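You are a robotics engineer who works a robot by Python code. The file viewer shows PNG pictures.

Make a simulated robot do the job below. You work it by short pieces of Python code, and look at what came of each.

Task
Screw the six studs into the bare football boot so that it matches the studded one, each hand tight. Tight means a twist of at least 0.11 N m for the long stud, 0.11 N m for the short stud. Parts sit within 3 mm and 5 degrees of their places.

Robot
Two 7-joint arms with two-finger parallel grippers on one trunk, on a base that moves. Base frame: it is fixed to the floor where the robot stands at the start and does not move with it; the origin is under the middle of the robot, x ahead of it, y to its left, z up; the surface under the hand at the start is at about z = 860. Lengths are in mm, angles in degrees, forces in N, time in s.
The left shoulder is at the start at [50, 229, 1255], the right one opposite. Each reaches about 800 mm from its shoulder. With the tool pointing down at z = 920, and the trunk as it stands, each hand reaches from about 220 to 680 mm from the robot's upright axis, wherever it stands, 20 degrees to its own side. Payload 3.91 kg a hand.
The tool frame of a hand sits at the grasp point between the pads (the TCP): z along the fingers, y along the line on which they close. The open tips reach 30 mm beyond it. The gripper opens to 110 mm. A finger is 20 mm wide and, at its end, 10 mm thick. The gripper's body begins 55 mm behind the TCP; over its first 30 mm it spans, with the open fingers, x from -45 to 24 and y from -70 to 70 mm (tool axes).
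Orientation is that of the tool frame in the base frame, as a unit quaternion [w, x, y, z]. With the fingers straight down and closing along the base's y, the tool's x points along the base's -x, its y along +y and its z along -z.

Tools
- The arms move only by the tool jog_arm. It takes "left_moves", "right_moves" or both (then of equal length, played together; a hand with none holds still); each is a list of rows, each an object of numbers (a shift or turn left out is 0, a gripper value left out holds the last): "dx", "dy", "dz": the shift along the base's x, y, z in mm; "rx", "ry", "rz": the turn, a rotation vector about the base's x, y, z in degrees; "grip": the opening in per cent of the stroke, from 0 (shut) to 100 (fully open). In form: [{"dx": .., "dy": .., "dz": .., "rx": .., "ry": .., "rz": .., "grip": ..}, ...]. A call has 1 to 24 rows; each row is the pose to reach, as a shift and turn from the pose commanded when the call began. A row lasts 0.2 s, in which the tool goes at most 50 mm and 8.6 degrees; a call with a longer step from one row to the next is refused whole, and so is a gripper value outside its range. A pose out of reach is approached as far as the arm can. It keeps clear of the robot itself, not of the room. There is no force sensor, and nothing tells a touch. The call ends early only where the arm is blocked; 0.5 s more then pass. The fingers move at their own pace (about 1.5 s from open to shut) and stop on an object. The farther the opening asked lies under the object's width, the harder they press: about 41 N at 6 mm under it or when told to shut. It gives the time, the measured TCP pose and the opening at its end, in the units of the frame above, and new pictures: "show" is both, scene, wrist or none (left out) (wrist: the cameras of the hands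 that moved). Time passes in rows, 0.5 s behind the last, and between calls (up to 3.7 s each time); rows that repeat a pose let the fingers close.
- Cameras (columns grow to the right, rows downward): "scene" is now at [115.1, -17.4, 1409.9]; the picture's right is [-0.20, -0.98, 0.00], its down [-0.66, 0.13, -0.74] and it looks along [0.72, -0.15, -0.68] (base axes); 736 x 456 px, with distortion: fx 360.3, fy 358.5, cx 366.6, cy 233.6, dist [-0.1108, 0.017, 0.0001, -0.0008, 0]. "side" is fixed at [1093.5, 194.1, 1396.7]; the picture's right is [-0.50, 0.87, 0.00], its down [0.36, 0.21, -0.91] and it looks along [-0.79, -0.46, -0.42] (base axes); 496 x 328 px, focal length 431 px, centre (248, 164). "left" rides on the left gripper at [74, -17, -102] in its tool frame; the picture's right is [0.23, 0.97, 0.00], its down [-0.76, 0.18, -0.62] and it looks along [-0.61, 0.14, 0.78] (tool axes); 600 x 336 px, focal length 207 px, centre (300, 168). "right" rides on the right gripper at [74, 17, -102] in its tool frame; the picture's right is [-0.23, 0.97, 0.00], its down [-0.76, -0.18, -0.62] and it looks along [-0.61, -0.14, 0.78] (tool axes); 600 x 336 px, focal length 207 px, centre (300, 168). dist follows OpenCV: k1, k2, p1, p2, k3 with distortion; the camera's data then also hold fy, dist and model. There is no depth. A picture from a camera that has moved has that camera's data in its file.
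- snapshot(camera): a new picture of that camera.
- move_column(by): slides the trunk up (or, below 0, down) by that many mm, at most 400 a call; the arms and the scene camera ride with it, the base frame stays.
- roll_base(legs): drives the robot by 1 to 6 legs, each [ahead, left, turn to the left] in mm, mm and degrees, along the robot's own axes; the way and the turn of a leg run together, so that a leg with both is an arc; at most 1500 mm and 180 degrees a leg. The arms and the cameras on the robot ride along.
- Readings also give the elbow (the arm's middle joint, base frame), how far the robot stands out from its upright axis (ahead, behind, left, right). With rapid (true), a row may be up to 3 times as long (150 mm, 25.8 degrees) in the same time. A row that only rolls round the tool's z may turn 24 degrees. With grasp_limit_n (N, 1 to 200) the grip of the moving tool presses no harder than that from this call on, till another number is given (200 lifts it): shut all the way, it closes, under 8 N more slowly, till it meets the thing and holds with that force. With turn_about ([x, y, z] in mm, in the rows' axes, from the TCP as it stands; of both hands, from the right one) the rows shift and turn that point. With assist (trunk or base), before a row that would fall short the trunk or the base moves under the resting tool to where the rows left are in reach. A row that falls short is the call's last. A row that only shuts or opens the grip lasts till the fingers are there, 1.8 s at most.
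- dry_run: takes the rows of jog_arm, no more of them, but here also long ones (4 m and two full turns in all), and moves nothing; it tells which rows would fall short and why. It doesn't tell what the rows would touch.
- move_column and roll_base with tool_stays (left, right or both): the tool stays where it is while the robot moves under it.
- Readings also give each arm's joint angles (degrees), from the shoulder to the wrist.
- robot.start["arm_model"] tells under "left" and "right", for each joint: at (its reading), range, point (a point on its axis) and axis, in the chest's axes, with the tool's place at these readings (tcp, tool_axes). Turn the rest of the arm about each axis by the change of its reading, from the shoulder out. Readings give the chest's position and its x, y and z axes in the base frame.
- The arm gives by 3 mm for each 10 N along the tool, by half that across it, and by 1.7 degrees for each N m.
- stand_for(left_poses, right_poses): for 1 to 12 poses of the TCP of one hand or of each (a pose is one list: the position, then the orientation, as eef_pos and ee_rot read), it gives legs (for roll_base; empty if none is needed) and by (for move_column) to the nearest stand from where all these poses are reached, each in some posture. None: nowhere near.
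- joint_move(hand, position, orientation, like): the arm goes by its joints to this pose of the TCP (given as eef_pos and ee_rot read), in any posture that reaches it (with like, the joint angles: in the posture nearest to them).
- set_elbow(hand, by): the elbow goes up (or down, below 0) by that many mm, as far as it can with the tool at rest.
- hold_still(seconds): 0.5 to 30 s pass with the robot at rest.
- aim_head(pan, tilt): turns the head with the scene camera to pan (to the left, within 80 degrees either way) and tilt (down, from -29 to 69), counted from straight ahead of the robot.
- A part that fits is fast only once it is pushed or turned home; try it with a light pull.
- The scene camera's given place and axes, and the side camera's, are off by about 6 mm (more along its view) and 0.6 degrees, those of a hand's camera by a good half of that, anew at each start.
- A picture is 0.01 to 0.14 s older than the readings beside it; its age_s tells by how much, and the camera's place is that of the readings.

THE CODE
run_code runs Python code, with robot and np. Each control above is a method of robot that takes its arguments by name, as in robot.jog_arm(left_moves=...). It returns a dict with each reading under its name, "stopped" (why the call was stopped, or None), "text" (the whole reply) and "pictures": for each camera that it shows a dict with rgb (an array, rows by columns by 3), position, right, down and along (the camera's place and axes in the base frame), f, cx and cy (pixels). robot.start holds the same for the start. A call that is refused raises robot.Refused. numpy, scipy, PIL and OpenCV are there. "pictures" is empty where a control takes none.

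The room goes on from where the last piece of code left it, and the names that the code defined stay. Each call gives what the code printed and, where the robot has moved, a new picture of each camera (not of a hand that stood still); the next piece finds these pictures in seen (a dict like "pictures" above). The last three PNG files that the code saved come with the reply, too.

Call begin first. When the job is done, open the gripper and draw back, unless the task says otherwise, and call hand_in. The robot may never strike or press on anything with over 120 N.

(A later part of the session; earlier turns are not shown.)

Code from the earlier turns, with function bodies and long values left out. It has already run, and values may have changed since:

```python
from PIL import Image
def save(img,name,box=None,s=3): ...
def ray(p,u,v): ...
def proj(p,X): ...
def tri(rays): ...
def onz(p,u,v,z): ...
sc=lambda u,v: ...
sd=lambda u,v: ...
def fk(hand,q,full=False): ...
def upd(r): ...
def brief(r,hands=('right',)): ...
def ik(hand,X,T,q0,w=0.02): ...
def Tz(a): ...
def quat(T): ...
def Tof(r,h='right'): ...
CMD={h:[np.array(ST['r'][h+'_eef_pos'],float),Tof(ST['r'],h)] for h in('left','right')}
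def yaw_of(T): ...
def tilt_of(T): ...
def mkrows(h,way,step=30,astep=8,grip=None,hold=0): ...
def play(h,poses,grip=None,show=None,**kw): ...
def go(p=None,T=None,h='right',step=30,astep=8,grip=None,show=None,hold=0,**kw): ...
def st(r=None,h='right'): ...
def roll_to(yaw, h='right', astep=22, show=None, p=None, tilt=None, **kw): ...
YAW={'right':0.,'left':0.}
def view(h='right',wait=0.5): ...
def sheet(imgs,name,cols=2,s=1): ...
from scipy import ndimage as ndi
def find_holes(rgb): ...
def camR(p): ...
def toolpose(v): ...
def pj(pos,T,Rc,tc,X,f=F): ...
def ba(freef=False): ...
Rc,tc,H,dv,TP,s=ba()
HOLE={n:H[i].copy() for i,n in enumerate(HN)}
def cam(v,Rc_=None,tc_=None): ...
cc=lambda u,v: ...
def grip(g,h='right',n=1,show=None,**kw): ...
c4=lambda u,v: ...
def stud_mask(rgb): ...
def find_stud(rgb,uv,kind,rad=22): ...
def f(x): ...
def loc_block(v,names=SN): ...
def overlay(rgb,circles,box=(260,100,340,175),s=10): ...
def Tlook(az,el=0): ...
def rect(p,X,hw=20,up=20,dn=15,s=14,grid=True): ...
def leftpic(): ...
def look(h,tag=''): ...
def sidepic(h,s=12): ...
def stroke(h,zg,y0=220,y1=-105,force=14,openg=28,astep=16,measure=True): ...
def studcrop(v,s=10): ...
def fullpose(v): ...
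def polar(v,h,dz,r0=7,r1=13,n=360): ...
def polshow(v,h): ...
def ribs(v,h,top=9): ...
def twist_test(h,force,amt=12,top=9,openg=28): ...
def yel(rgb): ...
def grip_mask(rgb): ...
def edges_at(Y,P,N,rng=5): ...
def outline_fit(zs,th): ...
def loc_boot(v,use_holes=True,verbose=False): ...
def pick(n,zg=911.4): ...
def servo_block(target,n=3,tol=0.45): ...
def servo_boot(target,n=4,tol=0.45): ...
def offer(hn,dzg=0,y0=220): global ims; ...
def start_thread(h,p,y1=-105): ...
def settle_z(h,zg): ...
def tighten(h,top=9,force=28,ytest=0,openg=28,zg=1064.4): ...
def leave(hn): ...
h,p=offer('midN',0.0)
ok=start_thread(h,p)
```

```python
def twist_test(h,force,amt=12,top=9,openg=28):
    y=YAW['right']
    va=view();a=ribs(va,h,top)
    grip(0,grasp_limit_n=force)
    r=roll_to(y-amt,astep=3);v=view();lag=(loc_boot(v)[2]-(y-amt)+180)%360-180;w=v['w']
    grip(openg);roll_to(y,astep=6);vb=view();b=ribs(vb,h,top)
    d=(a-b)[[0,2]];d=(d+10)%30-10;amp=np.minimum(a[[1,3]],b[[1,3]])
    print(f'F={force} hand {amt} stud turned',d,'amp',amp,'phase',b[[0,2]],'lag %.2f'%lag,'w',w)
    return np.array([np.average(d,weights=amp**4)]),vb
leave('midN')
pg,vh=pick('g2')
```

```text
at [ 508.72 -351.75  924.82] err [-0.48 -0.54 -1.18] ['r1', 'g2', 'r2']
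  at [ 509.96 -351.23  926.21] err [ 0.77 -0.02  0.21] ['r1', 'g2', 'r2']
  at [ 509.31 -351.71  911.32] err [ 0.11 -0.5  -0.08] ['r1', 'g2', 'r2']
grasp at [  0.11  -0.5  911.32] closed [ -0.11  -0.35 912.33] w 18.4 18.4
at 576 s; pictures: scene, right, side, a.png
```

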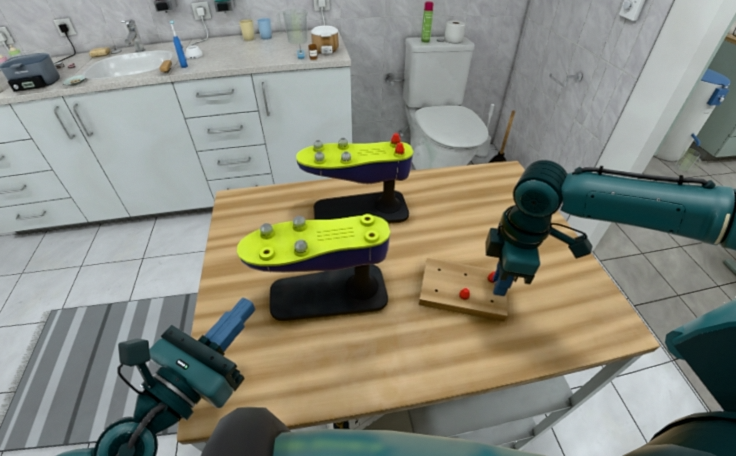

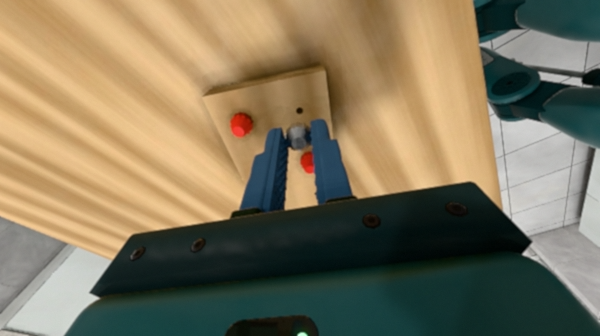

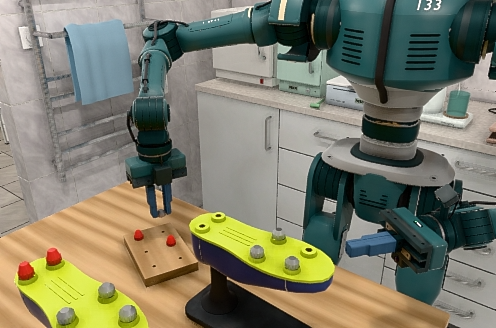

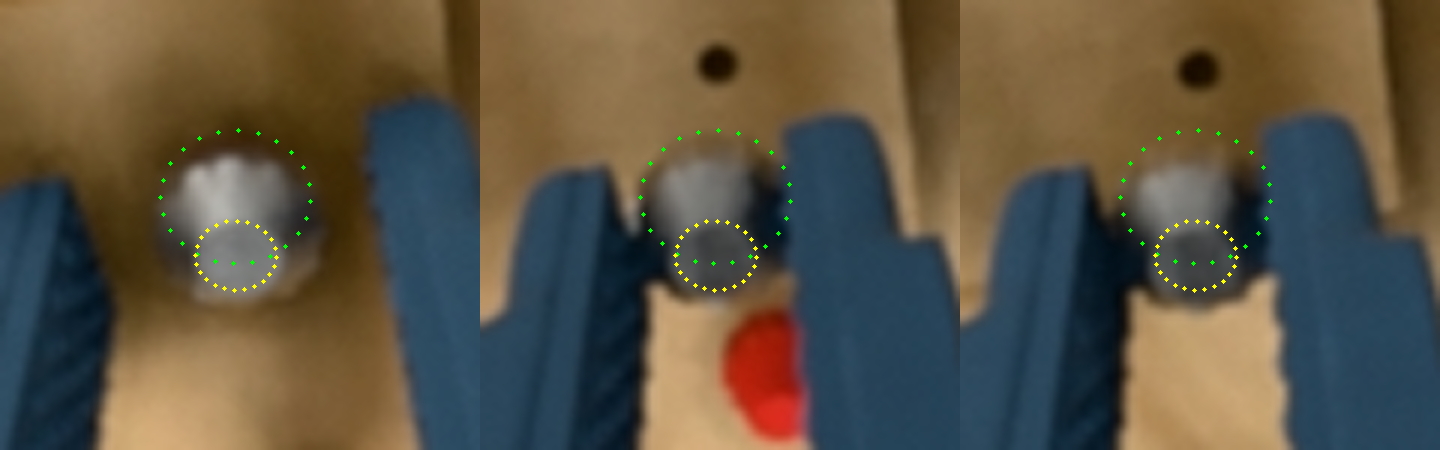

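```python
h,p=offer('toeN',0.8)
```

```text
err [-0.14 -0.29  0.84] read [0.89 0.86 0.05] [202]
 cmd [  -0.35    0.12 1069.4 ] vis [  -0.16   -0.31 1070.21] read [  -0.09   -0.   1069.98] yaw -140.09 cmd -140.0 w 18.4 [196]
 cmd [  -0.28    0.24 1067.8 ] vis [   0.23   -0.14 1069.  ] read [   1.1     0.16 1068.48] yaw -140.03 cmd -140.0 w 18.4 [199]
 cmd [  -0.28    0.24 1066.4 ] vis [  -0.07   -0.01 1067.29] read [  -0.03    0.03 1067.28] yaw -139.98 cmd -140.0 w 18.4 [188]
 cmd [  -0.28    0.24 1065.1 ] vis [  -0.11   -0.05 1067.31] read [  -0.09   -0.02 1067.25] yaw -139.95 cmd -140.0 w 18.4 [188]
t=591.4 pos [ 614.7   16.9 1067.6] err [0.59 0.14 2.5 ] yaw -140.12 (cmd -140.00) tilt [-0.04  0.11] w=18.4 q=[82.7, 9.0, -84.5, 75.2, 82.0, -92.2, -154.0] chest=[115.7, 7.2, 1285.4]
at 591 s; pictures: scene, right, left, side, a.png
```

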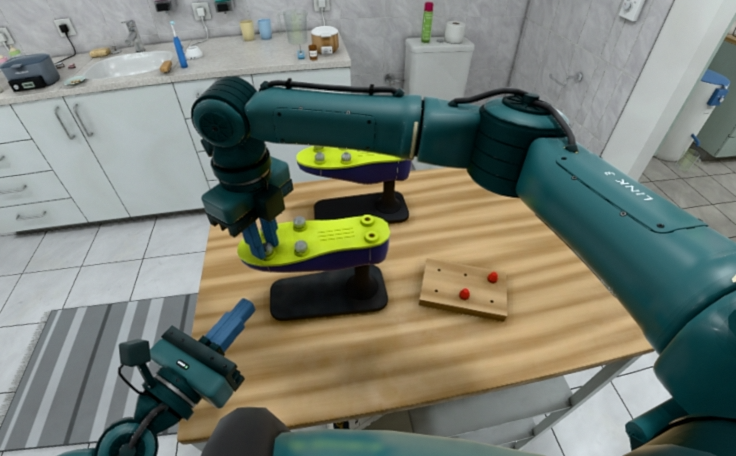

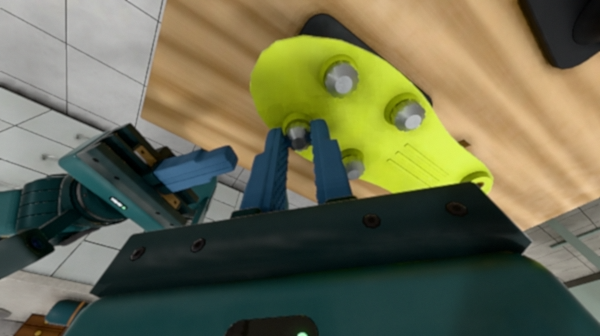

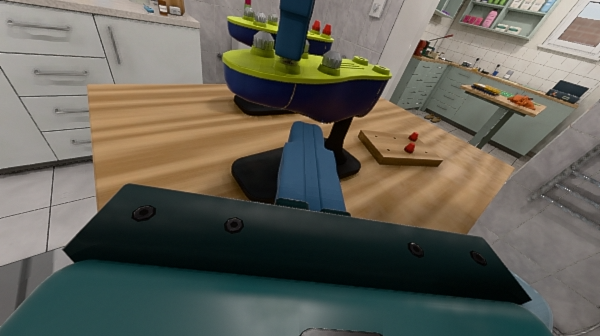

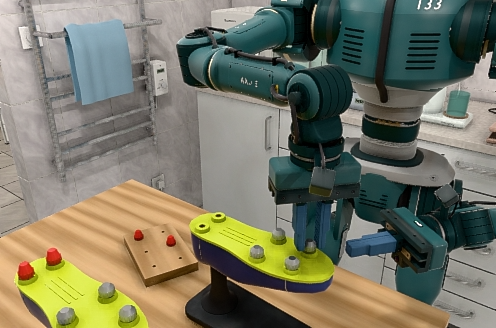

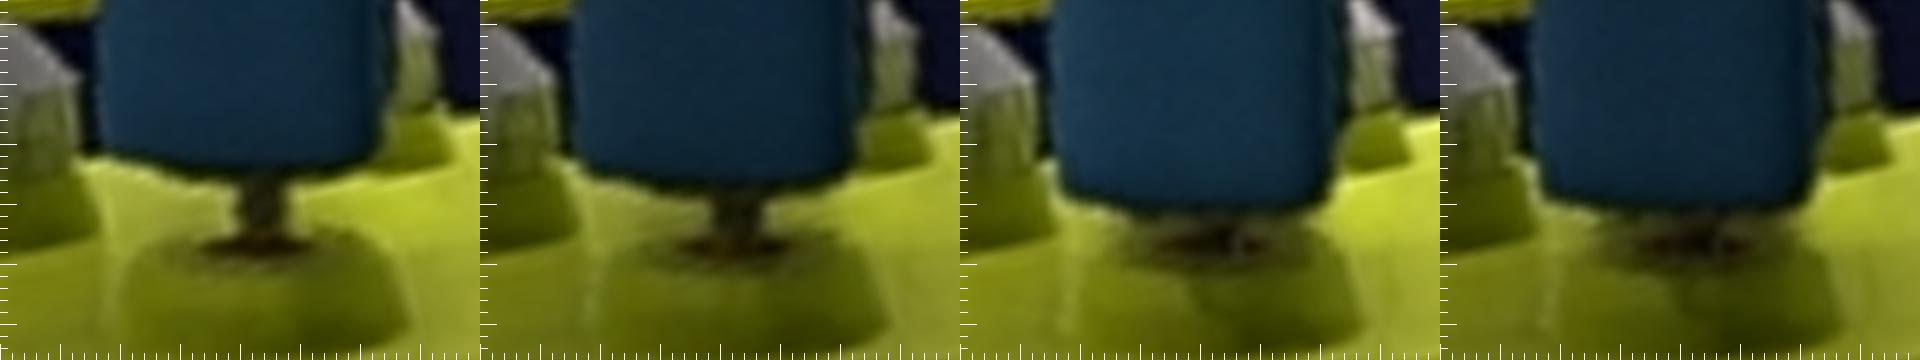

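```python
ok=start_thread(h,p,y1=-100)
if ok:
    ims=[]
    for i in range(4): v=stroke(h,1064.4,y0=225,y1=-100,measure=False)
    grip(28);roll_to(135,astep=22);ims.append(sidepic(h));st()
    sheet(ims,'a.png',5)
```

```text
turned cmd [  -0.28    0.24 1064.35] vis [   0.1    -0.01 1067.29] read [   1.14    0.65 1066.54] yaw -100.17 cmd -100.0 w 18.4 [136]
pull cmd [  -0.28    0.24 1069.89] vis [   0.06   -0.02 1067.27] read [   1.4     0.65 1066.5 ] yaw -100.0 cmd -100.0 w 18.4 [137]
sank 0.02, rose under pull -0.01 caught
stroke [  -0.49   -0.61 1066.07] -> [  -0.05   -0.55 1065.8 ] dz -0.28 yaw -100.21 read -100.14 q7 161.3 w 18.5 1 1
stroke [  -0.63   -0.68 1065.93] -> [  -0.11   -0.48 1065.66] dz -0.27 yaw -99.87 read -99.82 q7 161.6 w 18.1 1 1
stroke [  -0.36   -0.56 1066.03] -> [  -0.01   -0.51 1065.88] dz -0.16 yaw -99.96 read -99.98 q7 161.4 w 18.4 1 1
stroke [  -0.22   -0.26 1065.77] -> [  -0.07   -0.96 1065.93] dz 0.16 yaw -100.03 read -99.98 q7 161.7 w 18.3 1 1
t=658.9 pos [ 614.3   16.3 1063.4] err [ 0.21 -0.21  0.02] yaw 135.18 (cmd 135.00) tilt [-0.11  0.04] w=30.4 q=[80.9, 9.0, -82.6, 75.3, 79.9, -93.5, -69.6] chest=[116.7, 7.5, 1285.1]
at 659 s; pictures: scene, right, left, side, a.png
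```

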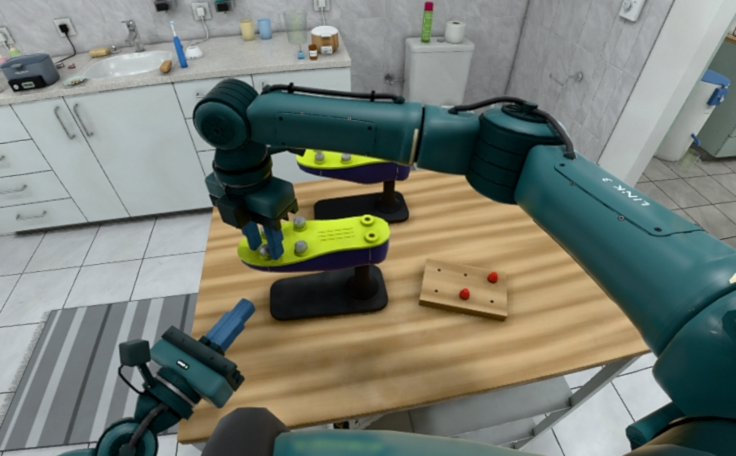

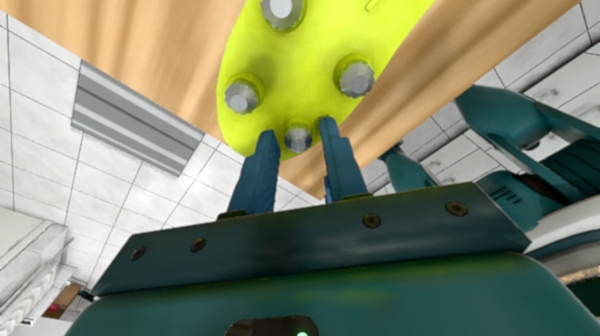

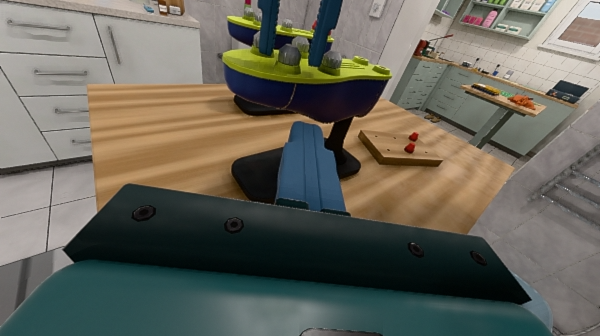

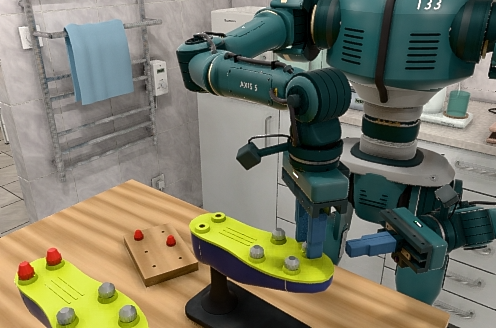

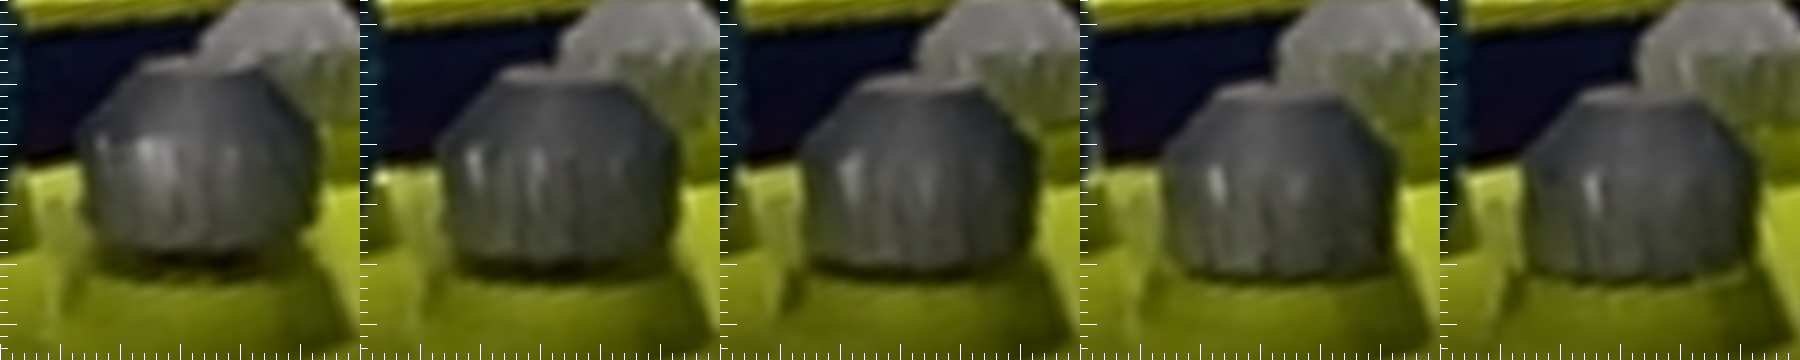

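```python
tighten(h)
leave('toeN')
```

```text
F=28 hand 12 stud turned [-0.59 -0.75] amp [0.58 1.74] phase [18.01 26.65] lag 0.10 w 17.9
F=28 hand 8 stud turned [2.23 0.09] amp [0.95 2.35] phase [15.13 26.88] lag 0.07 w 18.0
tight
[   0.53   -0.32 1064.77] [-0.63  0.11  0.33]
at 683 s; pictures: scene, right, left, side, a.png, b.png
```

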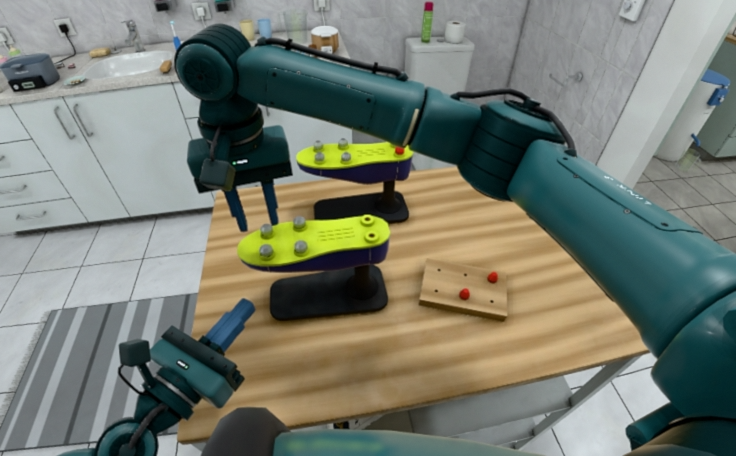

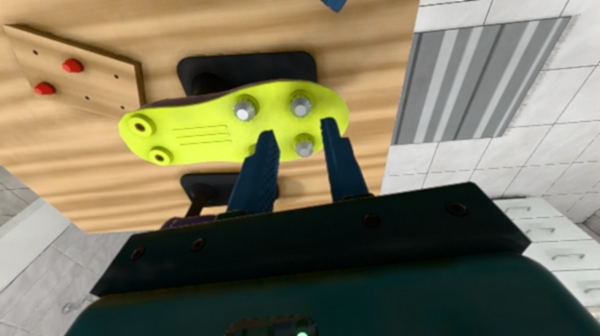

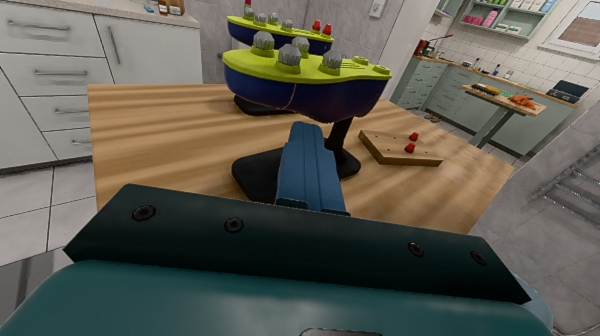

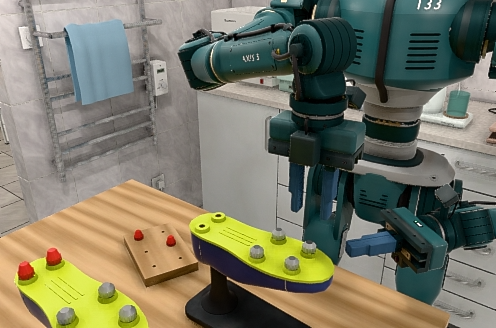

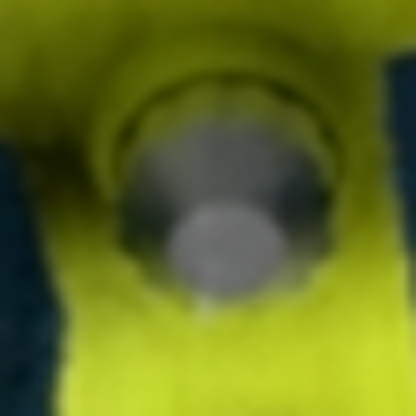

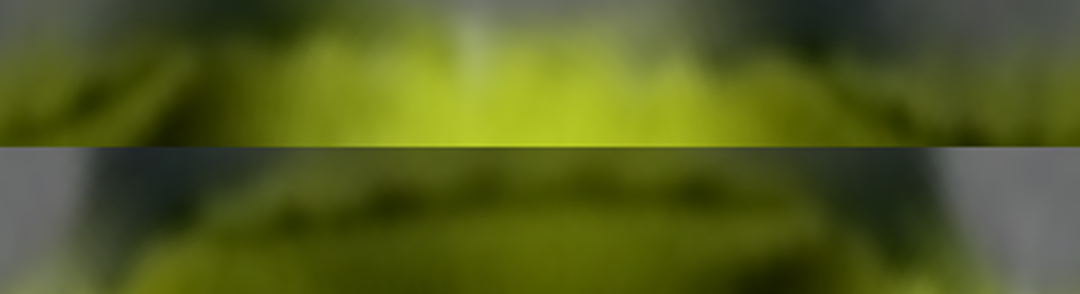

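```python
go([495,70,1005],h='left',step=15)
print(robot.dry_run(left_moves=[dict(dx=10*s,dy=-150*s) for s in np.linspace(0,1,6)[1:]])['text'])
go([505,-80,1005],h='left',step=15);st(h='left')
CIR=[(0,0,29,10,(0,255,0)),(0,0,10,5,(255,255,0))]
pg,vh=pick('r2')
```

```text
every row is in reach
t=686.6 pos [ 505.2  -80.3 1007.5] err [ 0.2 -0.3  2.5] yaw 135.05 (cmd 135.00) tilt [ 40.61 -40.42] w=0.0 q=[27.3, 24.3, -80.0, 108.2, -59.6, -33.9, -89.1] chest=[117.2, 8.2, 1285.6]
  at [ 555.6  -378.98  924.92] err [ 1.57  0.03 -1.08] ['r1', 'r2']
  at [ 554.49 -378.81  926.32] err [0.46 0.2  0.32] ['r1', 'r2']
  at [ 554.89 -378.18  911.09] err [ 0.86  0.83 -0.31] ['r1', 'r2']
  at [ 552.76 -379.83  912.75] err [-1.27 -0.82  1.35] ['r1', 'r2']
  at [ 554.47 -379.26  911.25] err [ 0.44 -0.25 -0.15] ['r1', 'r2']
grasp at [  0.44  -0.25 911.25] closed [  0.11  -1.22 912.08] w 18.3 18.3
at 705 s; pictures: scene, right, left, side, a.png
```

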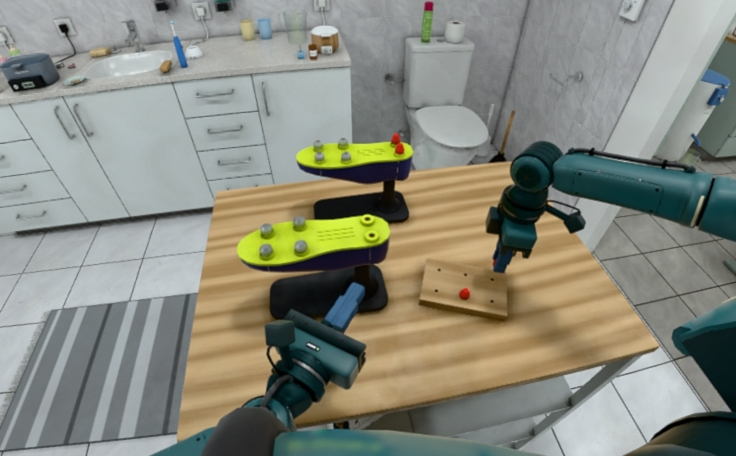

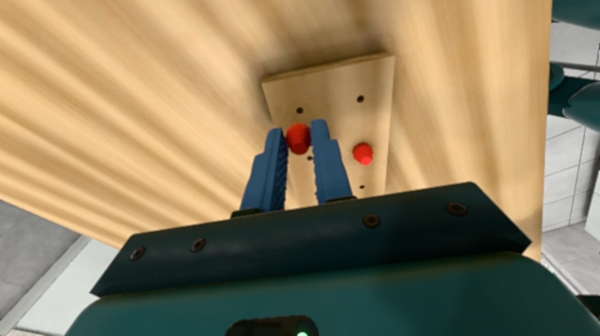

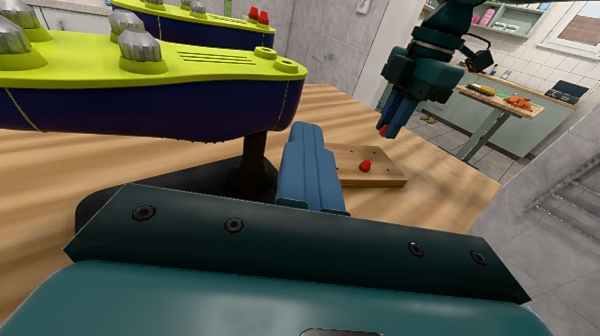

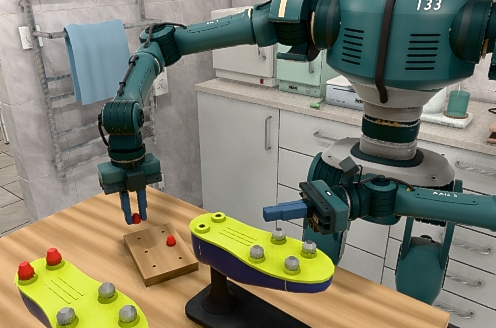

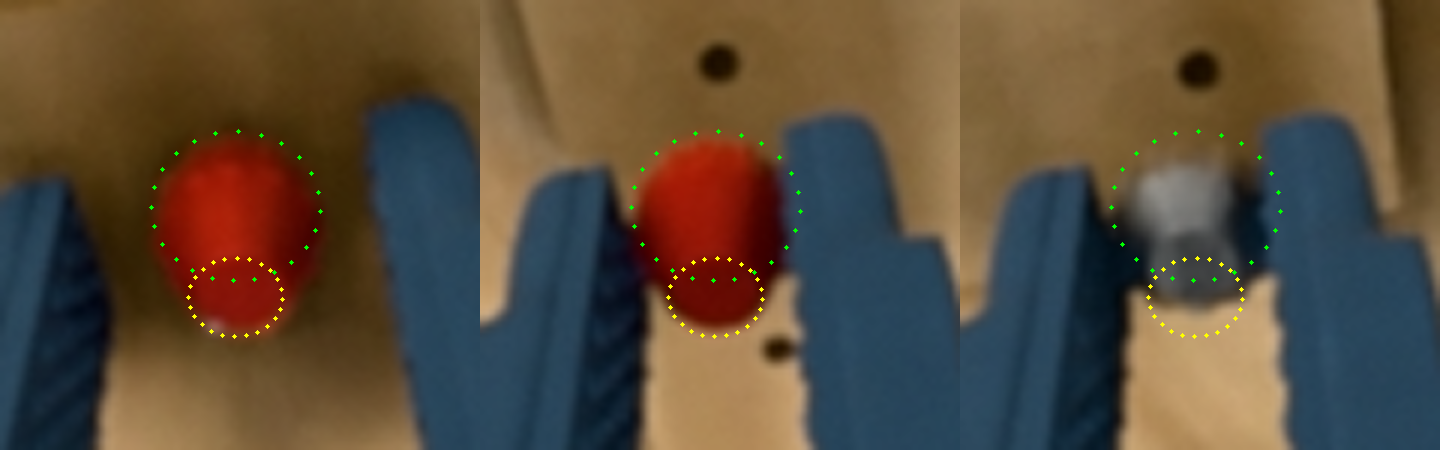

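```python
def inspect_held():
    cur=CMD['right'][0]
    go([min(cur[0],570),min(cur[1],-280),1010],step=20);go([560,-285,1125],step=30)
    go([550,-100,1125],step=30);roll_to(135);go([545,-95,1098],step=5)
    out=[]
    for y in (135,45,-45):
        roll_to(y);v=view();L=leftpic();out.append(rect(L,toolpose(v)[0]+[0,0,-30],s=14,up=22,dn=12))
    go([550,-100,1125],step=8);roll_to(60)
    sheet(out,'a.png',3)
inspect_held()
```

```text
at 719 s; pictures: scene, right, side, a.png
```

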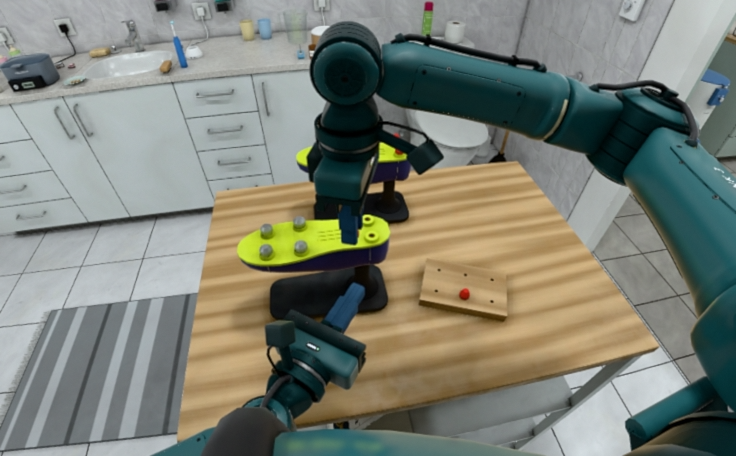

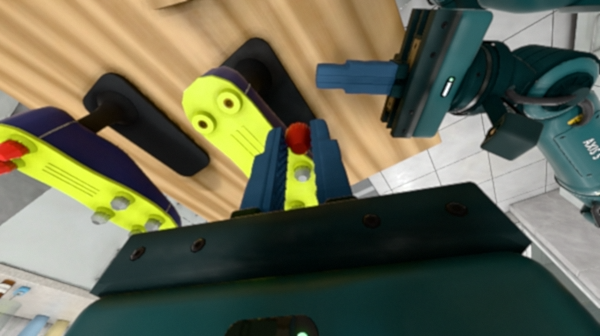

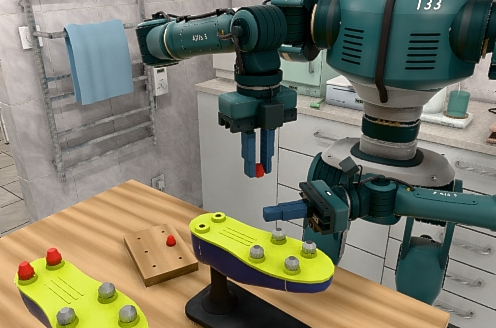

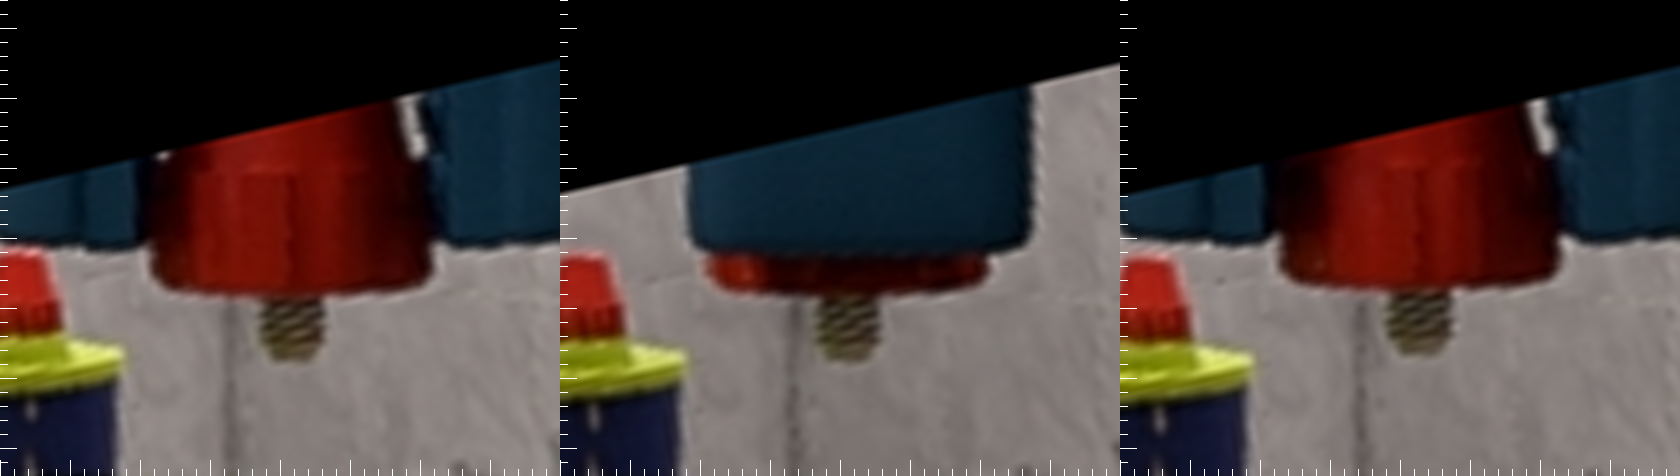

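```python
def offer(hn,dzg=0,y0=220,ox=0):
    global ims
    h=HOLE[hn]
    go([h[0],h[1],1122],step=30);roll_to(y0)
    t=h-CMD['right'][1]@np.array([ox,0,0])
    go([t[0]-.4,t[1],1095],step=10);go([t[0]-.4,t[1],1071+dzg],step=3)
    v,p=servo_boot([t[0],t[1],1071+dzg],n=5)
    ims=[];print('aim',t-h)
    for z in (1068.6,1067,1065.6,1064.3):
        e=t[:2]-p[:2];c=CMD['right'][0];k=0.4 if z>1066 else 0
        go([c[0]+k*e[0],c[1]+k*e[1],z+dzg],step=1);v,p=look(h)
    sheet(ims,'a.png',4);st()
    return h,p
h,p=offer('heelF',1.4,ox=-0.8)
```

```text
err [-0.24 -0.8   0.93] read [ 0.7  -0.56  0.43] [131]
  err [-0.23 -0.78 -0.17] read [ 0.42 -0.29  0.13] [131]
  err [0.21 0.41 0.1 ] read [ 0.69 -0.32  1.75] [130]
aim [0.61 0.51 0.  ]
 cmd [   0.39    1.22 1070.  ] vis [  -0.27    1.05 1071.03] read [  -0.08    0.57 1072.09] yaw -140.11 cmd -140.0 w 18.3 [129]
 cmd [   0.74    1.   1068.4 ] vis [   0.73    0.77 1069.61] read [   2.57    0.42 1070.92] yaw -140.12 cmd -140.0 w 18.3 [129]
 cmd [   0.74    1.   1067.  ] vis [   0.4     0.47 1067.47] read [   1.97    0.24 1068.94] yaw -140.1 cmd -140.0 w 18.3 [128]
 cmd [   0.74    1.   1065.7 ] vis [   0.09    0.44 1066.71] read [   0.55    0.31 1067.2 ] yaw -140.15 cmd -140.0 w 18.3 [129]
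t=733.0 pos [ 638.5 -148.9 1067.4] err [-0.41 -0.5   1.7 ] yaw -140.01 (cmd -140.00) tilt [-0.08  0.22] w=18.3 q=[81.9, 32.8, -83.0, 84.5, 83.2, -91.8, -168.5] chest=[116.0, 8.3, 1284.9]
at 733 s; pictures: scene, right, left, side, a.png
```

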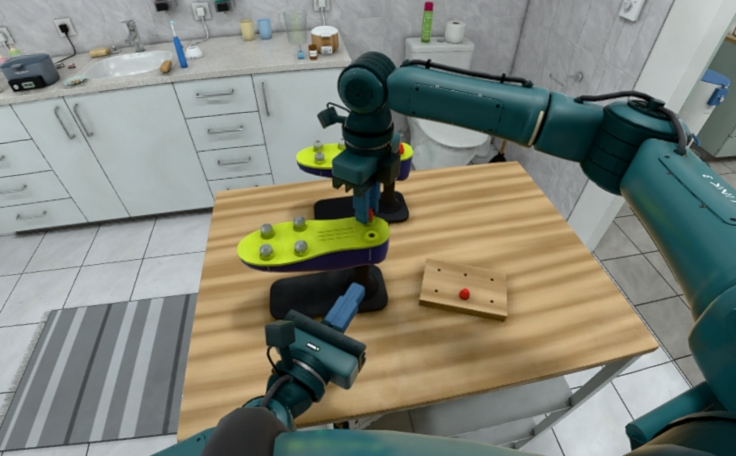

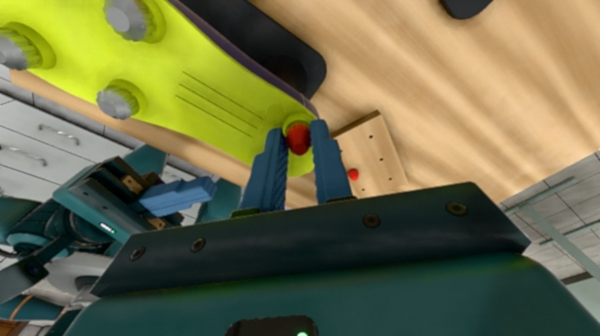

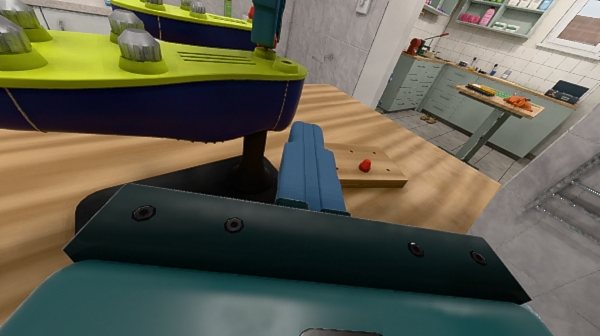

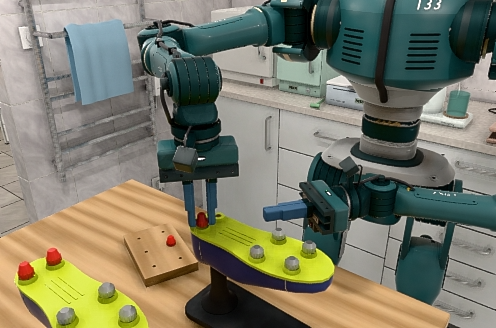

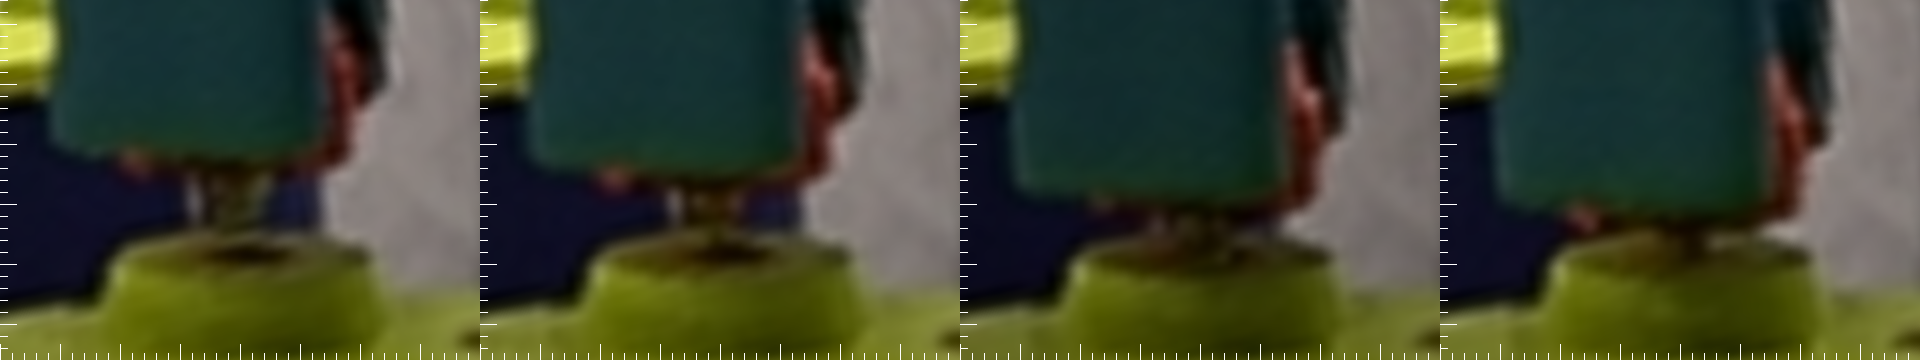

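```python
go([h[0],h[1]+.4,CMD['right'][0][2]-0.6],step=1);v,p=look(h)
ok=start_thread(h,p,y1=-105)
if ok:
    ims=[]
    for i in range(4): v=stroke(h,1064.6,y0=216,y1=-109,measure=False)
    grip(28);roll_to(135,astep=22);ims.append(sidepic(h));st()
    sheet(ims,'a.png',5)
```

```text
cmd [   0.     0.4 1065.1] vis [   0.11    0.47 1066.74] read [   0.52    0.32 1067.24] yaw -140.14 cmd -140.0 w 18.3 [128]
turned cmd [   0.      0.4  1064.35] vis [   0.38    0.34 1066.64] read [   1.07    0.41 1066.19] yaw -104.9 cmd -105.0 w 18.3 ['heelN', 116]
pull cmd [   0.      0.4  1069.24] vis [   0.38    0.48 1066.66] read [   0.4     0.25 1066.19] yaw -104.83 cmd -105.0 w 18.3 ['heelN', 116]
sank 0.09, rose under pull 0.02 caught
stroke [  -0.77   -0.2  1065.09] -> [   0.37   -0.43 1065.51] dz 0.42 yaw -109.24 read -109.28 q7 158.4 w 18.3 1 1
stroke [  -0.69   -0.33 1065.38] -> [   0.37   -0.46 1065.63] dz 0.25 yaw -109.07 read -109.06 q7 158.4 w 18.4 1 1
stroke [  -0.84   -0.41 1065.3 ] -> [   0.05   -0.72 1065.52] dz 0.22 yaw -108.82 read -108.87 q7 158.4 w 18.6 1 1
stroke [  -0.84   -0.37 1065.  ] -> [  -0.     -0.83 1065.57] dz 0.57 yaw -108.74 read -108.8 q7 158.5 w 18.6 1 1
t=802.6 pos [ 637.7 -151.1 1066.4] err [-0.16 -1.7   2.82] yaw 135.44 (cmd 135.00) tilt [-0.11  0.04] w=30.4 q=[81.3, 32.9, -81.7, 84.8, 82.5, -92.8, -84.0] chest=[116.8, 8.4, 1282.2]
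at 803 s; pictures: scene, right, left, side, a.png
```

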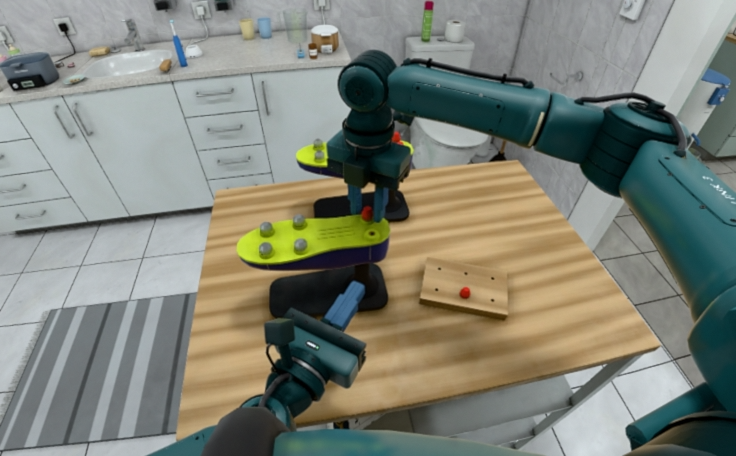

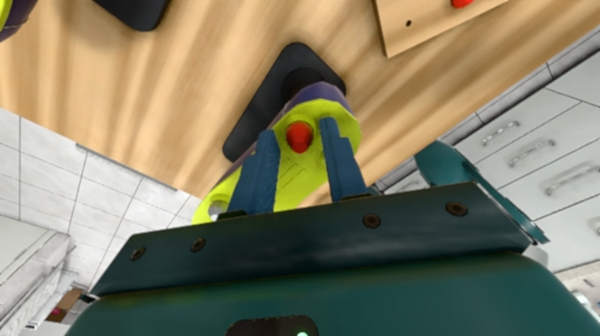

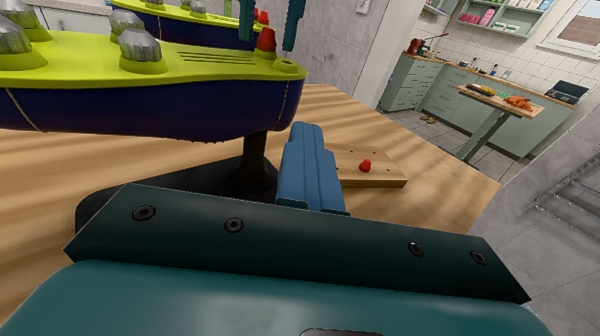

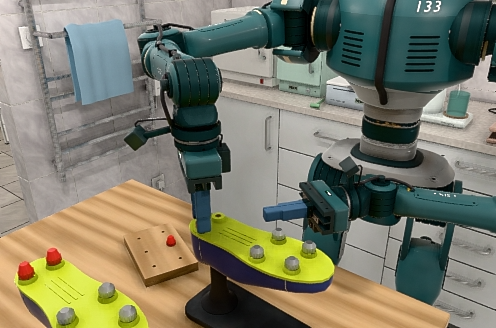

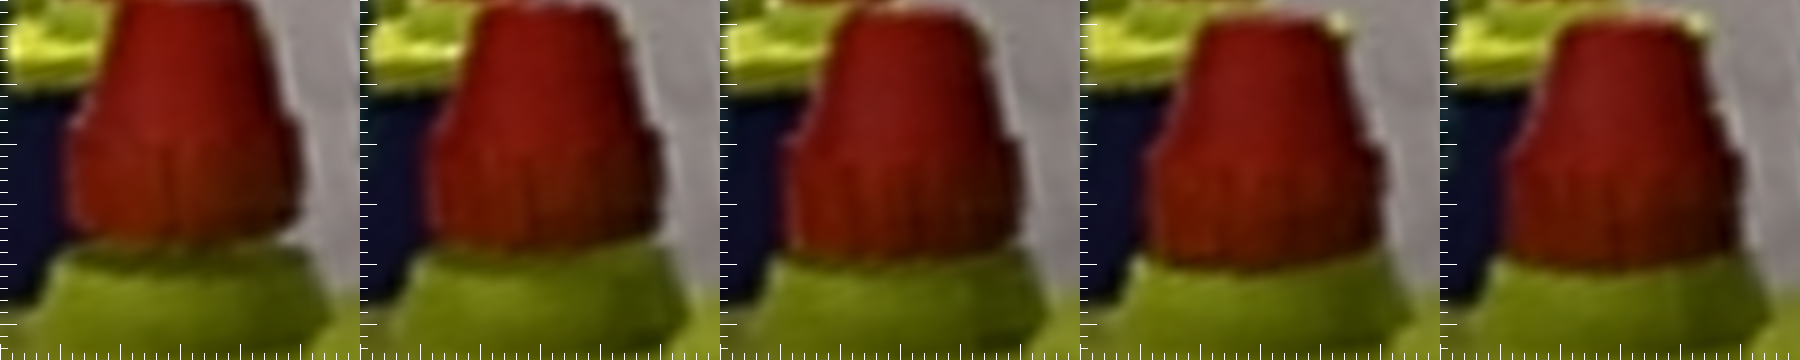

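```python
def ribs(v,h,top=9):
    pos,T=fullpose(v);cpos=pos+T@tc;az=np.degrees(np.arctan2(cpos[1]-h[1],cpos[0]-h[0]))
    out=[];red=h[1]<-100
    for dz,ctr,r0,r1,hw in (((top,az+180,8.2,9.8,75),(0.3,az,8.3,9.7,80)) if not red else ((top,az+180,8.5,10.8,120),(0.3,az,8.5,10.8,85))):
        im=polar(v,h,dz,r0,r1).astype(float).mean(0);g=np.log(im[:,1]+5)
        g=g-ndi.uniform_filter1d(g,30,mode='wrap');g=np.clip(g,-.12,.12)
        a=np.arange(360);d=(a-ctr+180)%360-180;w=np.where(abs(d)<hw,np.cos(np.pi/2*d/hw)**2,0)
        z=(w*g*np.exp(12j*np.radians(a))).sum()/w.sum()
        out+=[np.degrees(np.angle(z))/12%30,abs(z)*100]
    return np.array(out)
tighten(h,zg=1064.0)
```

```text
F=28 hand 12 stud turned [11.56  1.66] amp [0.63 1.17] phase [11.72 20.88] lag 0.64 w 17.9
F=28 hand 8 stud turned [ 2.15 -0.38] amp [1.83 0.85] phase [ 9.41 23.24] lag 0.50 w 17.8
tight
[  -0.25   -0.25 1064.08] [ 0.29 -0.42 -0.27]
at 823 s; pictures: scene, right, side, a.png, b.png
```

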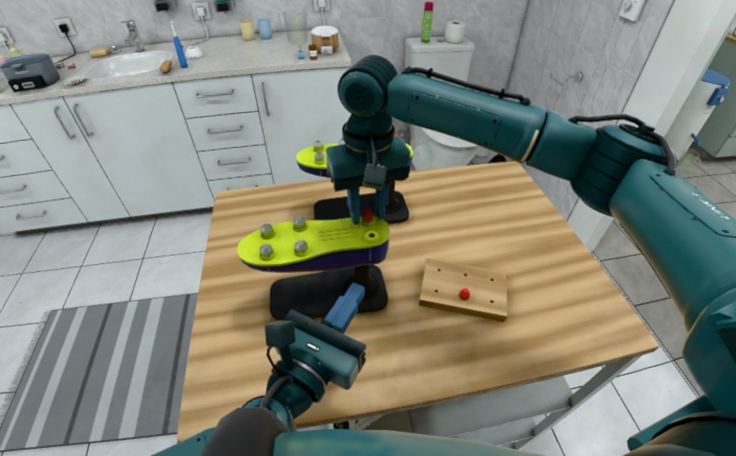

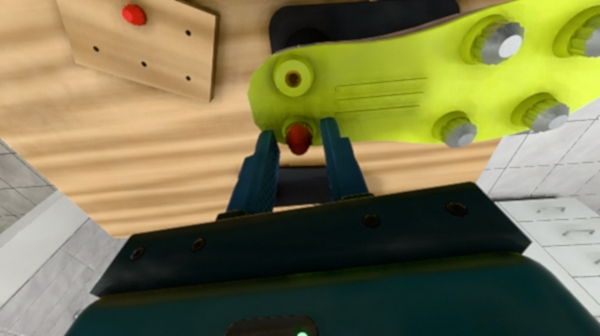

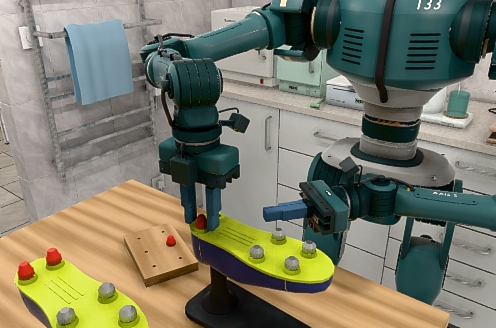

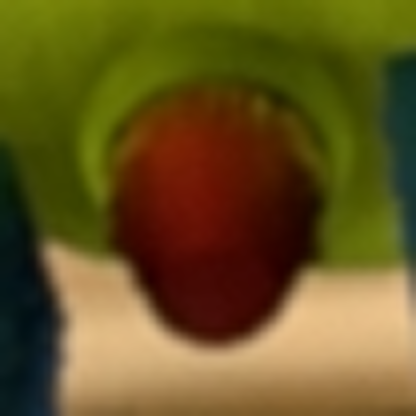

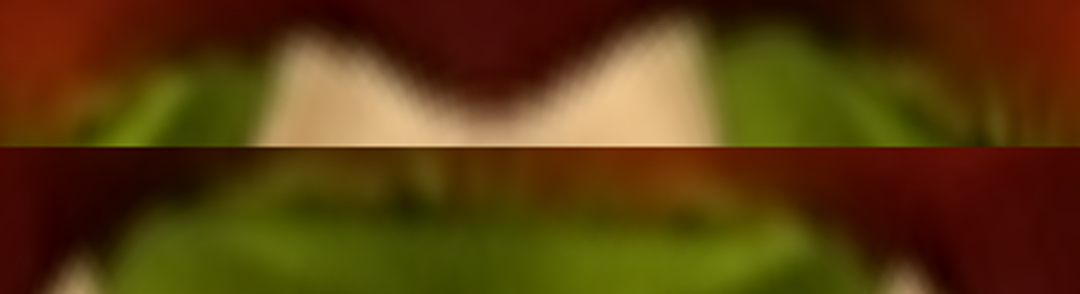

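```python
go([CMD['right'][0][0],CMD['right'][0][1],1095],step=4)
leave('heelF')
pg,vh=pick('r1')
Image.open('a.png').save('b.png')
inspect_held()
```

```text
at [ 536.77 -306.73  928.92] err [-0.38  0.32  2.92] ['r1']
  at [ 537.73 -307.62  926.66] err [ 0.58 -0.58  0.66] ['r1']
  at [ 537.58 -307.66  911.88] err [ 0.43 -0.62  0.48] ['r1']
  at [ 537.41 -307.6   912.07] err [ 0.26 -0.56  0.67] ['r1']
  at [ 536.51 -307.62  910.9 ] err [-0.64 -0.58 -0.5 ] ['r1']
  at [ 537.32 -305.92  910.83] err [ 0.17  1.13 -0.57] ['r1']
grasp at [  0.17   1.13 910.83] closed [  0.43   0.69 910.79] w 18.2 18.2
at 859 s; pictures: scene, right, side, b.png, a.png
```

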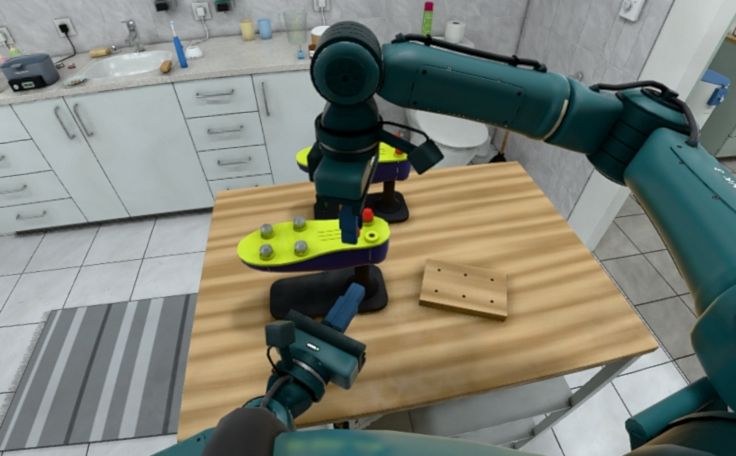

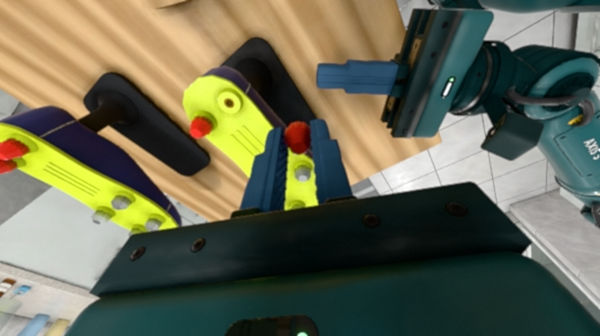

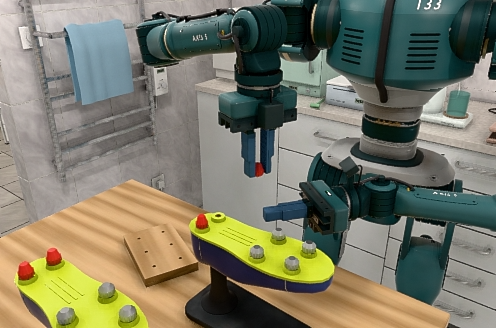

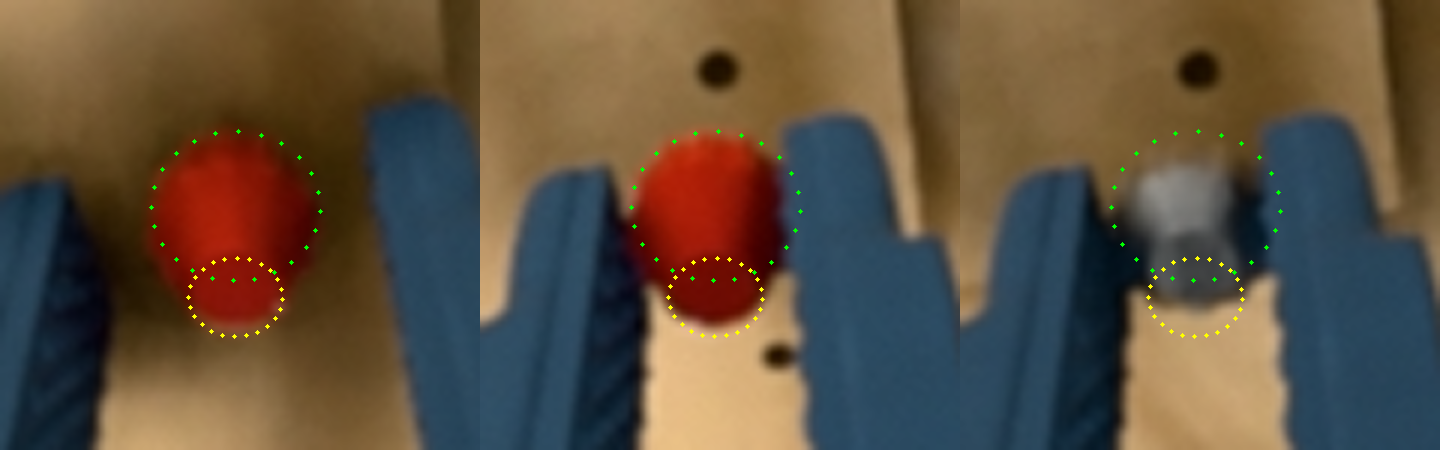

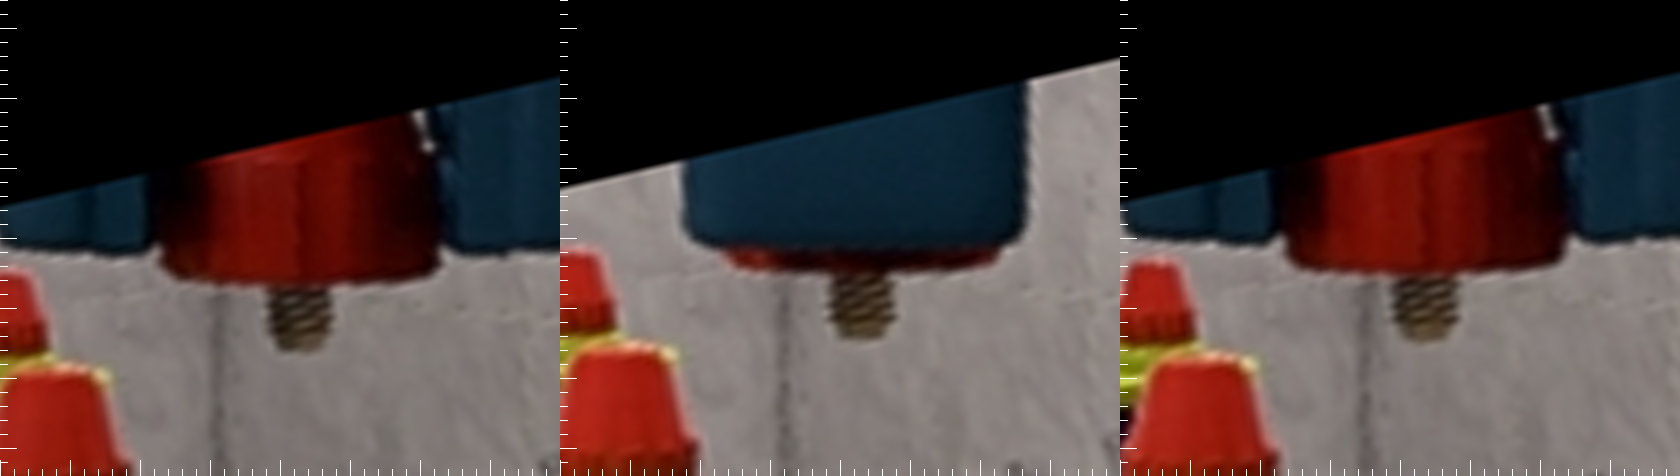

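```python
h,p=offer('heelN',0.3,y0=216,ox=0.6)
```

```text
err [-0.16 -1.21  1.99] read [ 1.06 -0.49  0.1 ] [151]
  err [ 0.11 -0.28 -0.12] read [ 1.18 -0.29 -0.36] [153]
aim [-0.49 -0.35  0.  ]
 cmd [  -0.84    0.42 1068.9 ] vis [  -1.39   -0.41 1070.03] read [  -0.99   -0.65 1069.98] yaw -144.07 cmd -144.0 w 18.2 [152]
 cmd [  -0.48    0.45 1067.3 ] vis [  -0.26   -0.26 1067.98] read [   0.31    0.26 1067.89] yaw -144.11 cmd -144.0 w 18.2 [150]
 cmd [  -0.48    0.45 1065.9 ] vis [  -0.37   -0.31 1067.91] read [   0.28    0.23 1067.98] yaw -144.1 cmd -144.0 w 18.2 [150]
 cmd [  -0.48    0.45 1064.6 ] vis [  -0.4    -0.48 1066.41] read [  -0.91    0.33 1066.29] yaw -144.07 cmd -144.0 w 18.2 [138]
t=871.5 pos [ 600.1 -143.6 1066.7] err [-0.14  0.35  2.1 ] yaw -144.00 (cmd -144.00) tilt [-0.07 -0.14] w=18.2 q=[80.4, 36.4, -82.1, 95.1, 82.4, -93.0, -157.7] chest=[116.1, 7.3, 1285.0]
at 871 s; pictures: scene, right, side, a.png
```

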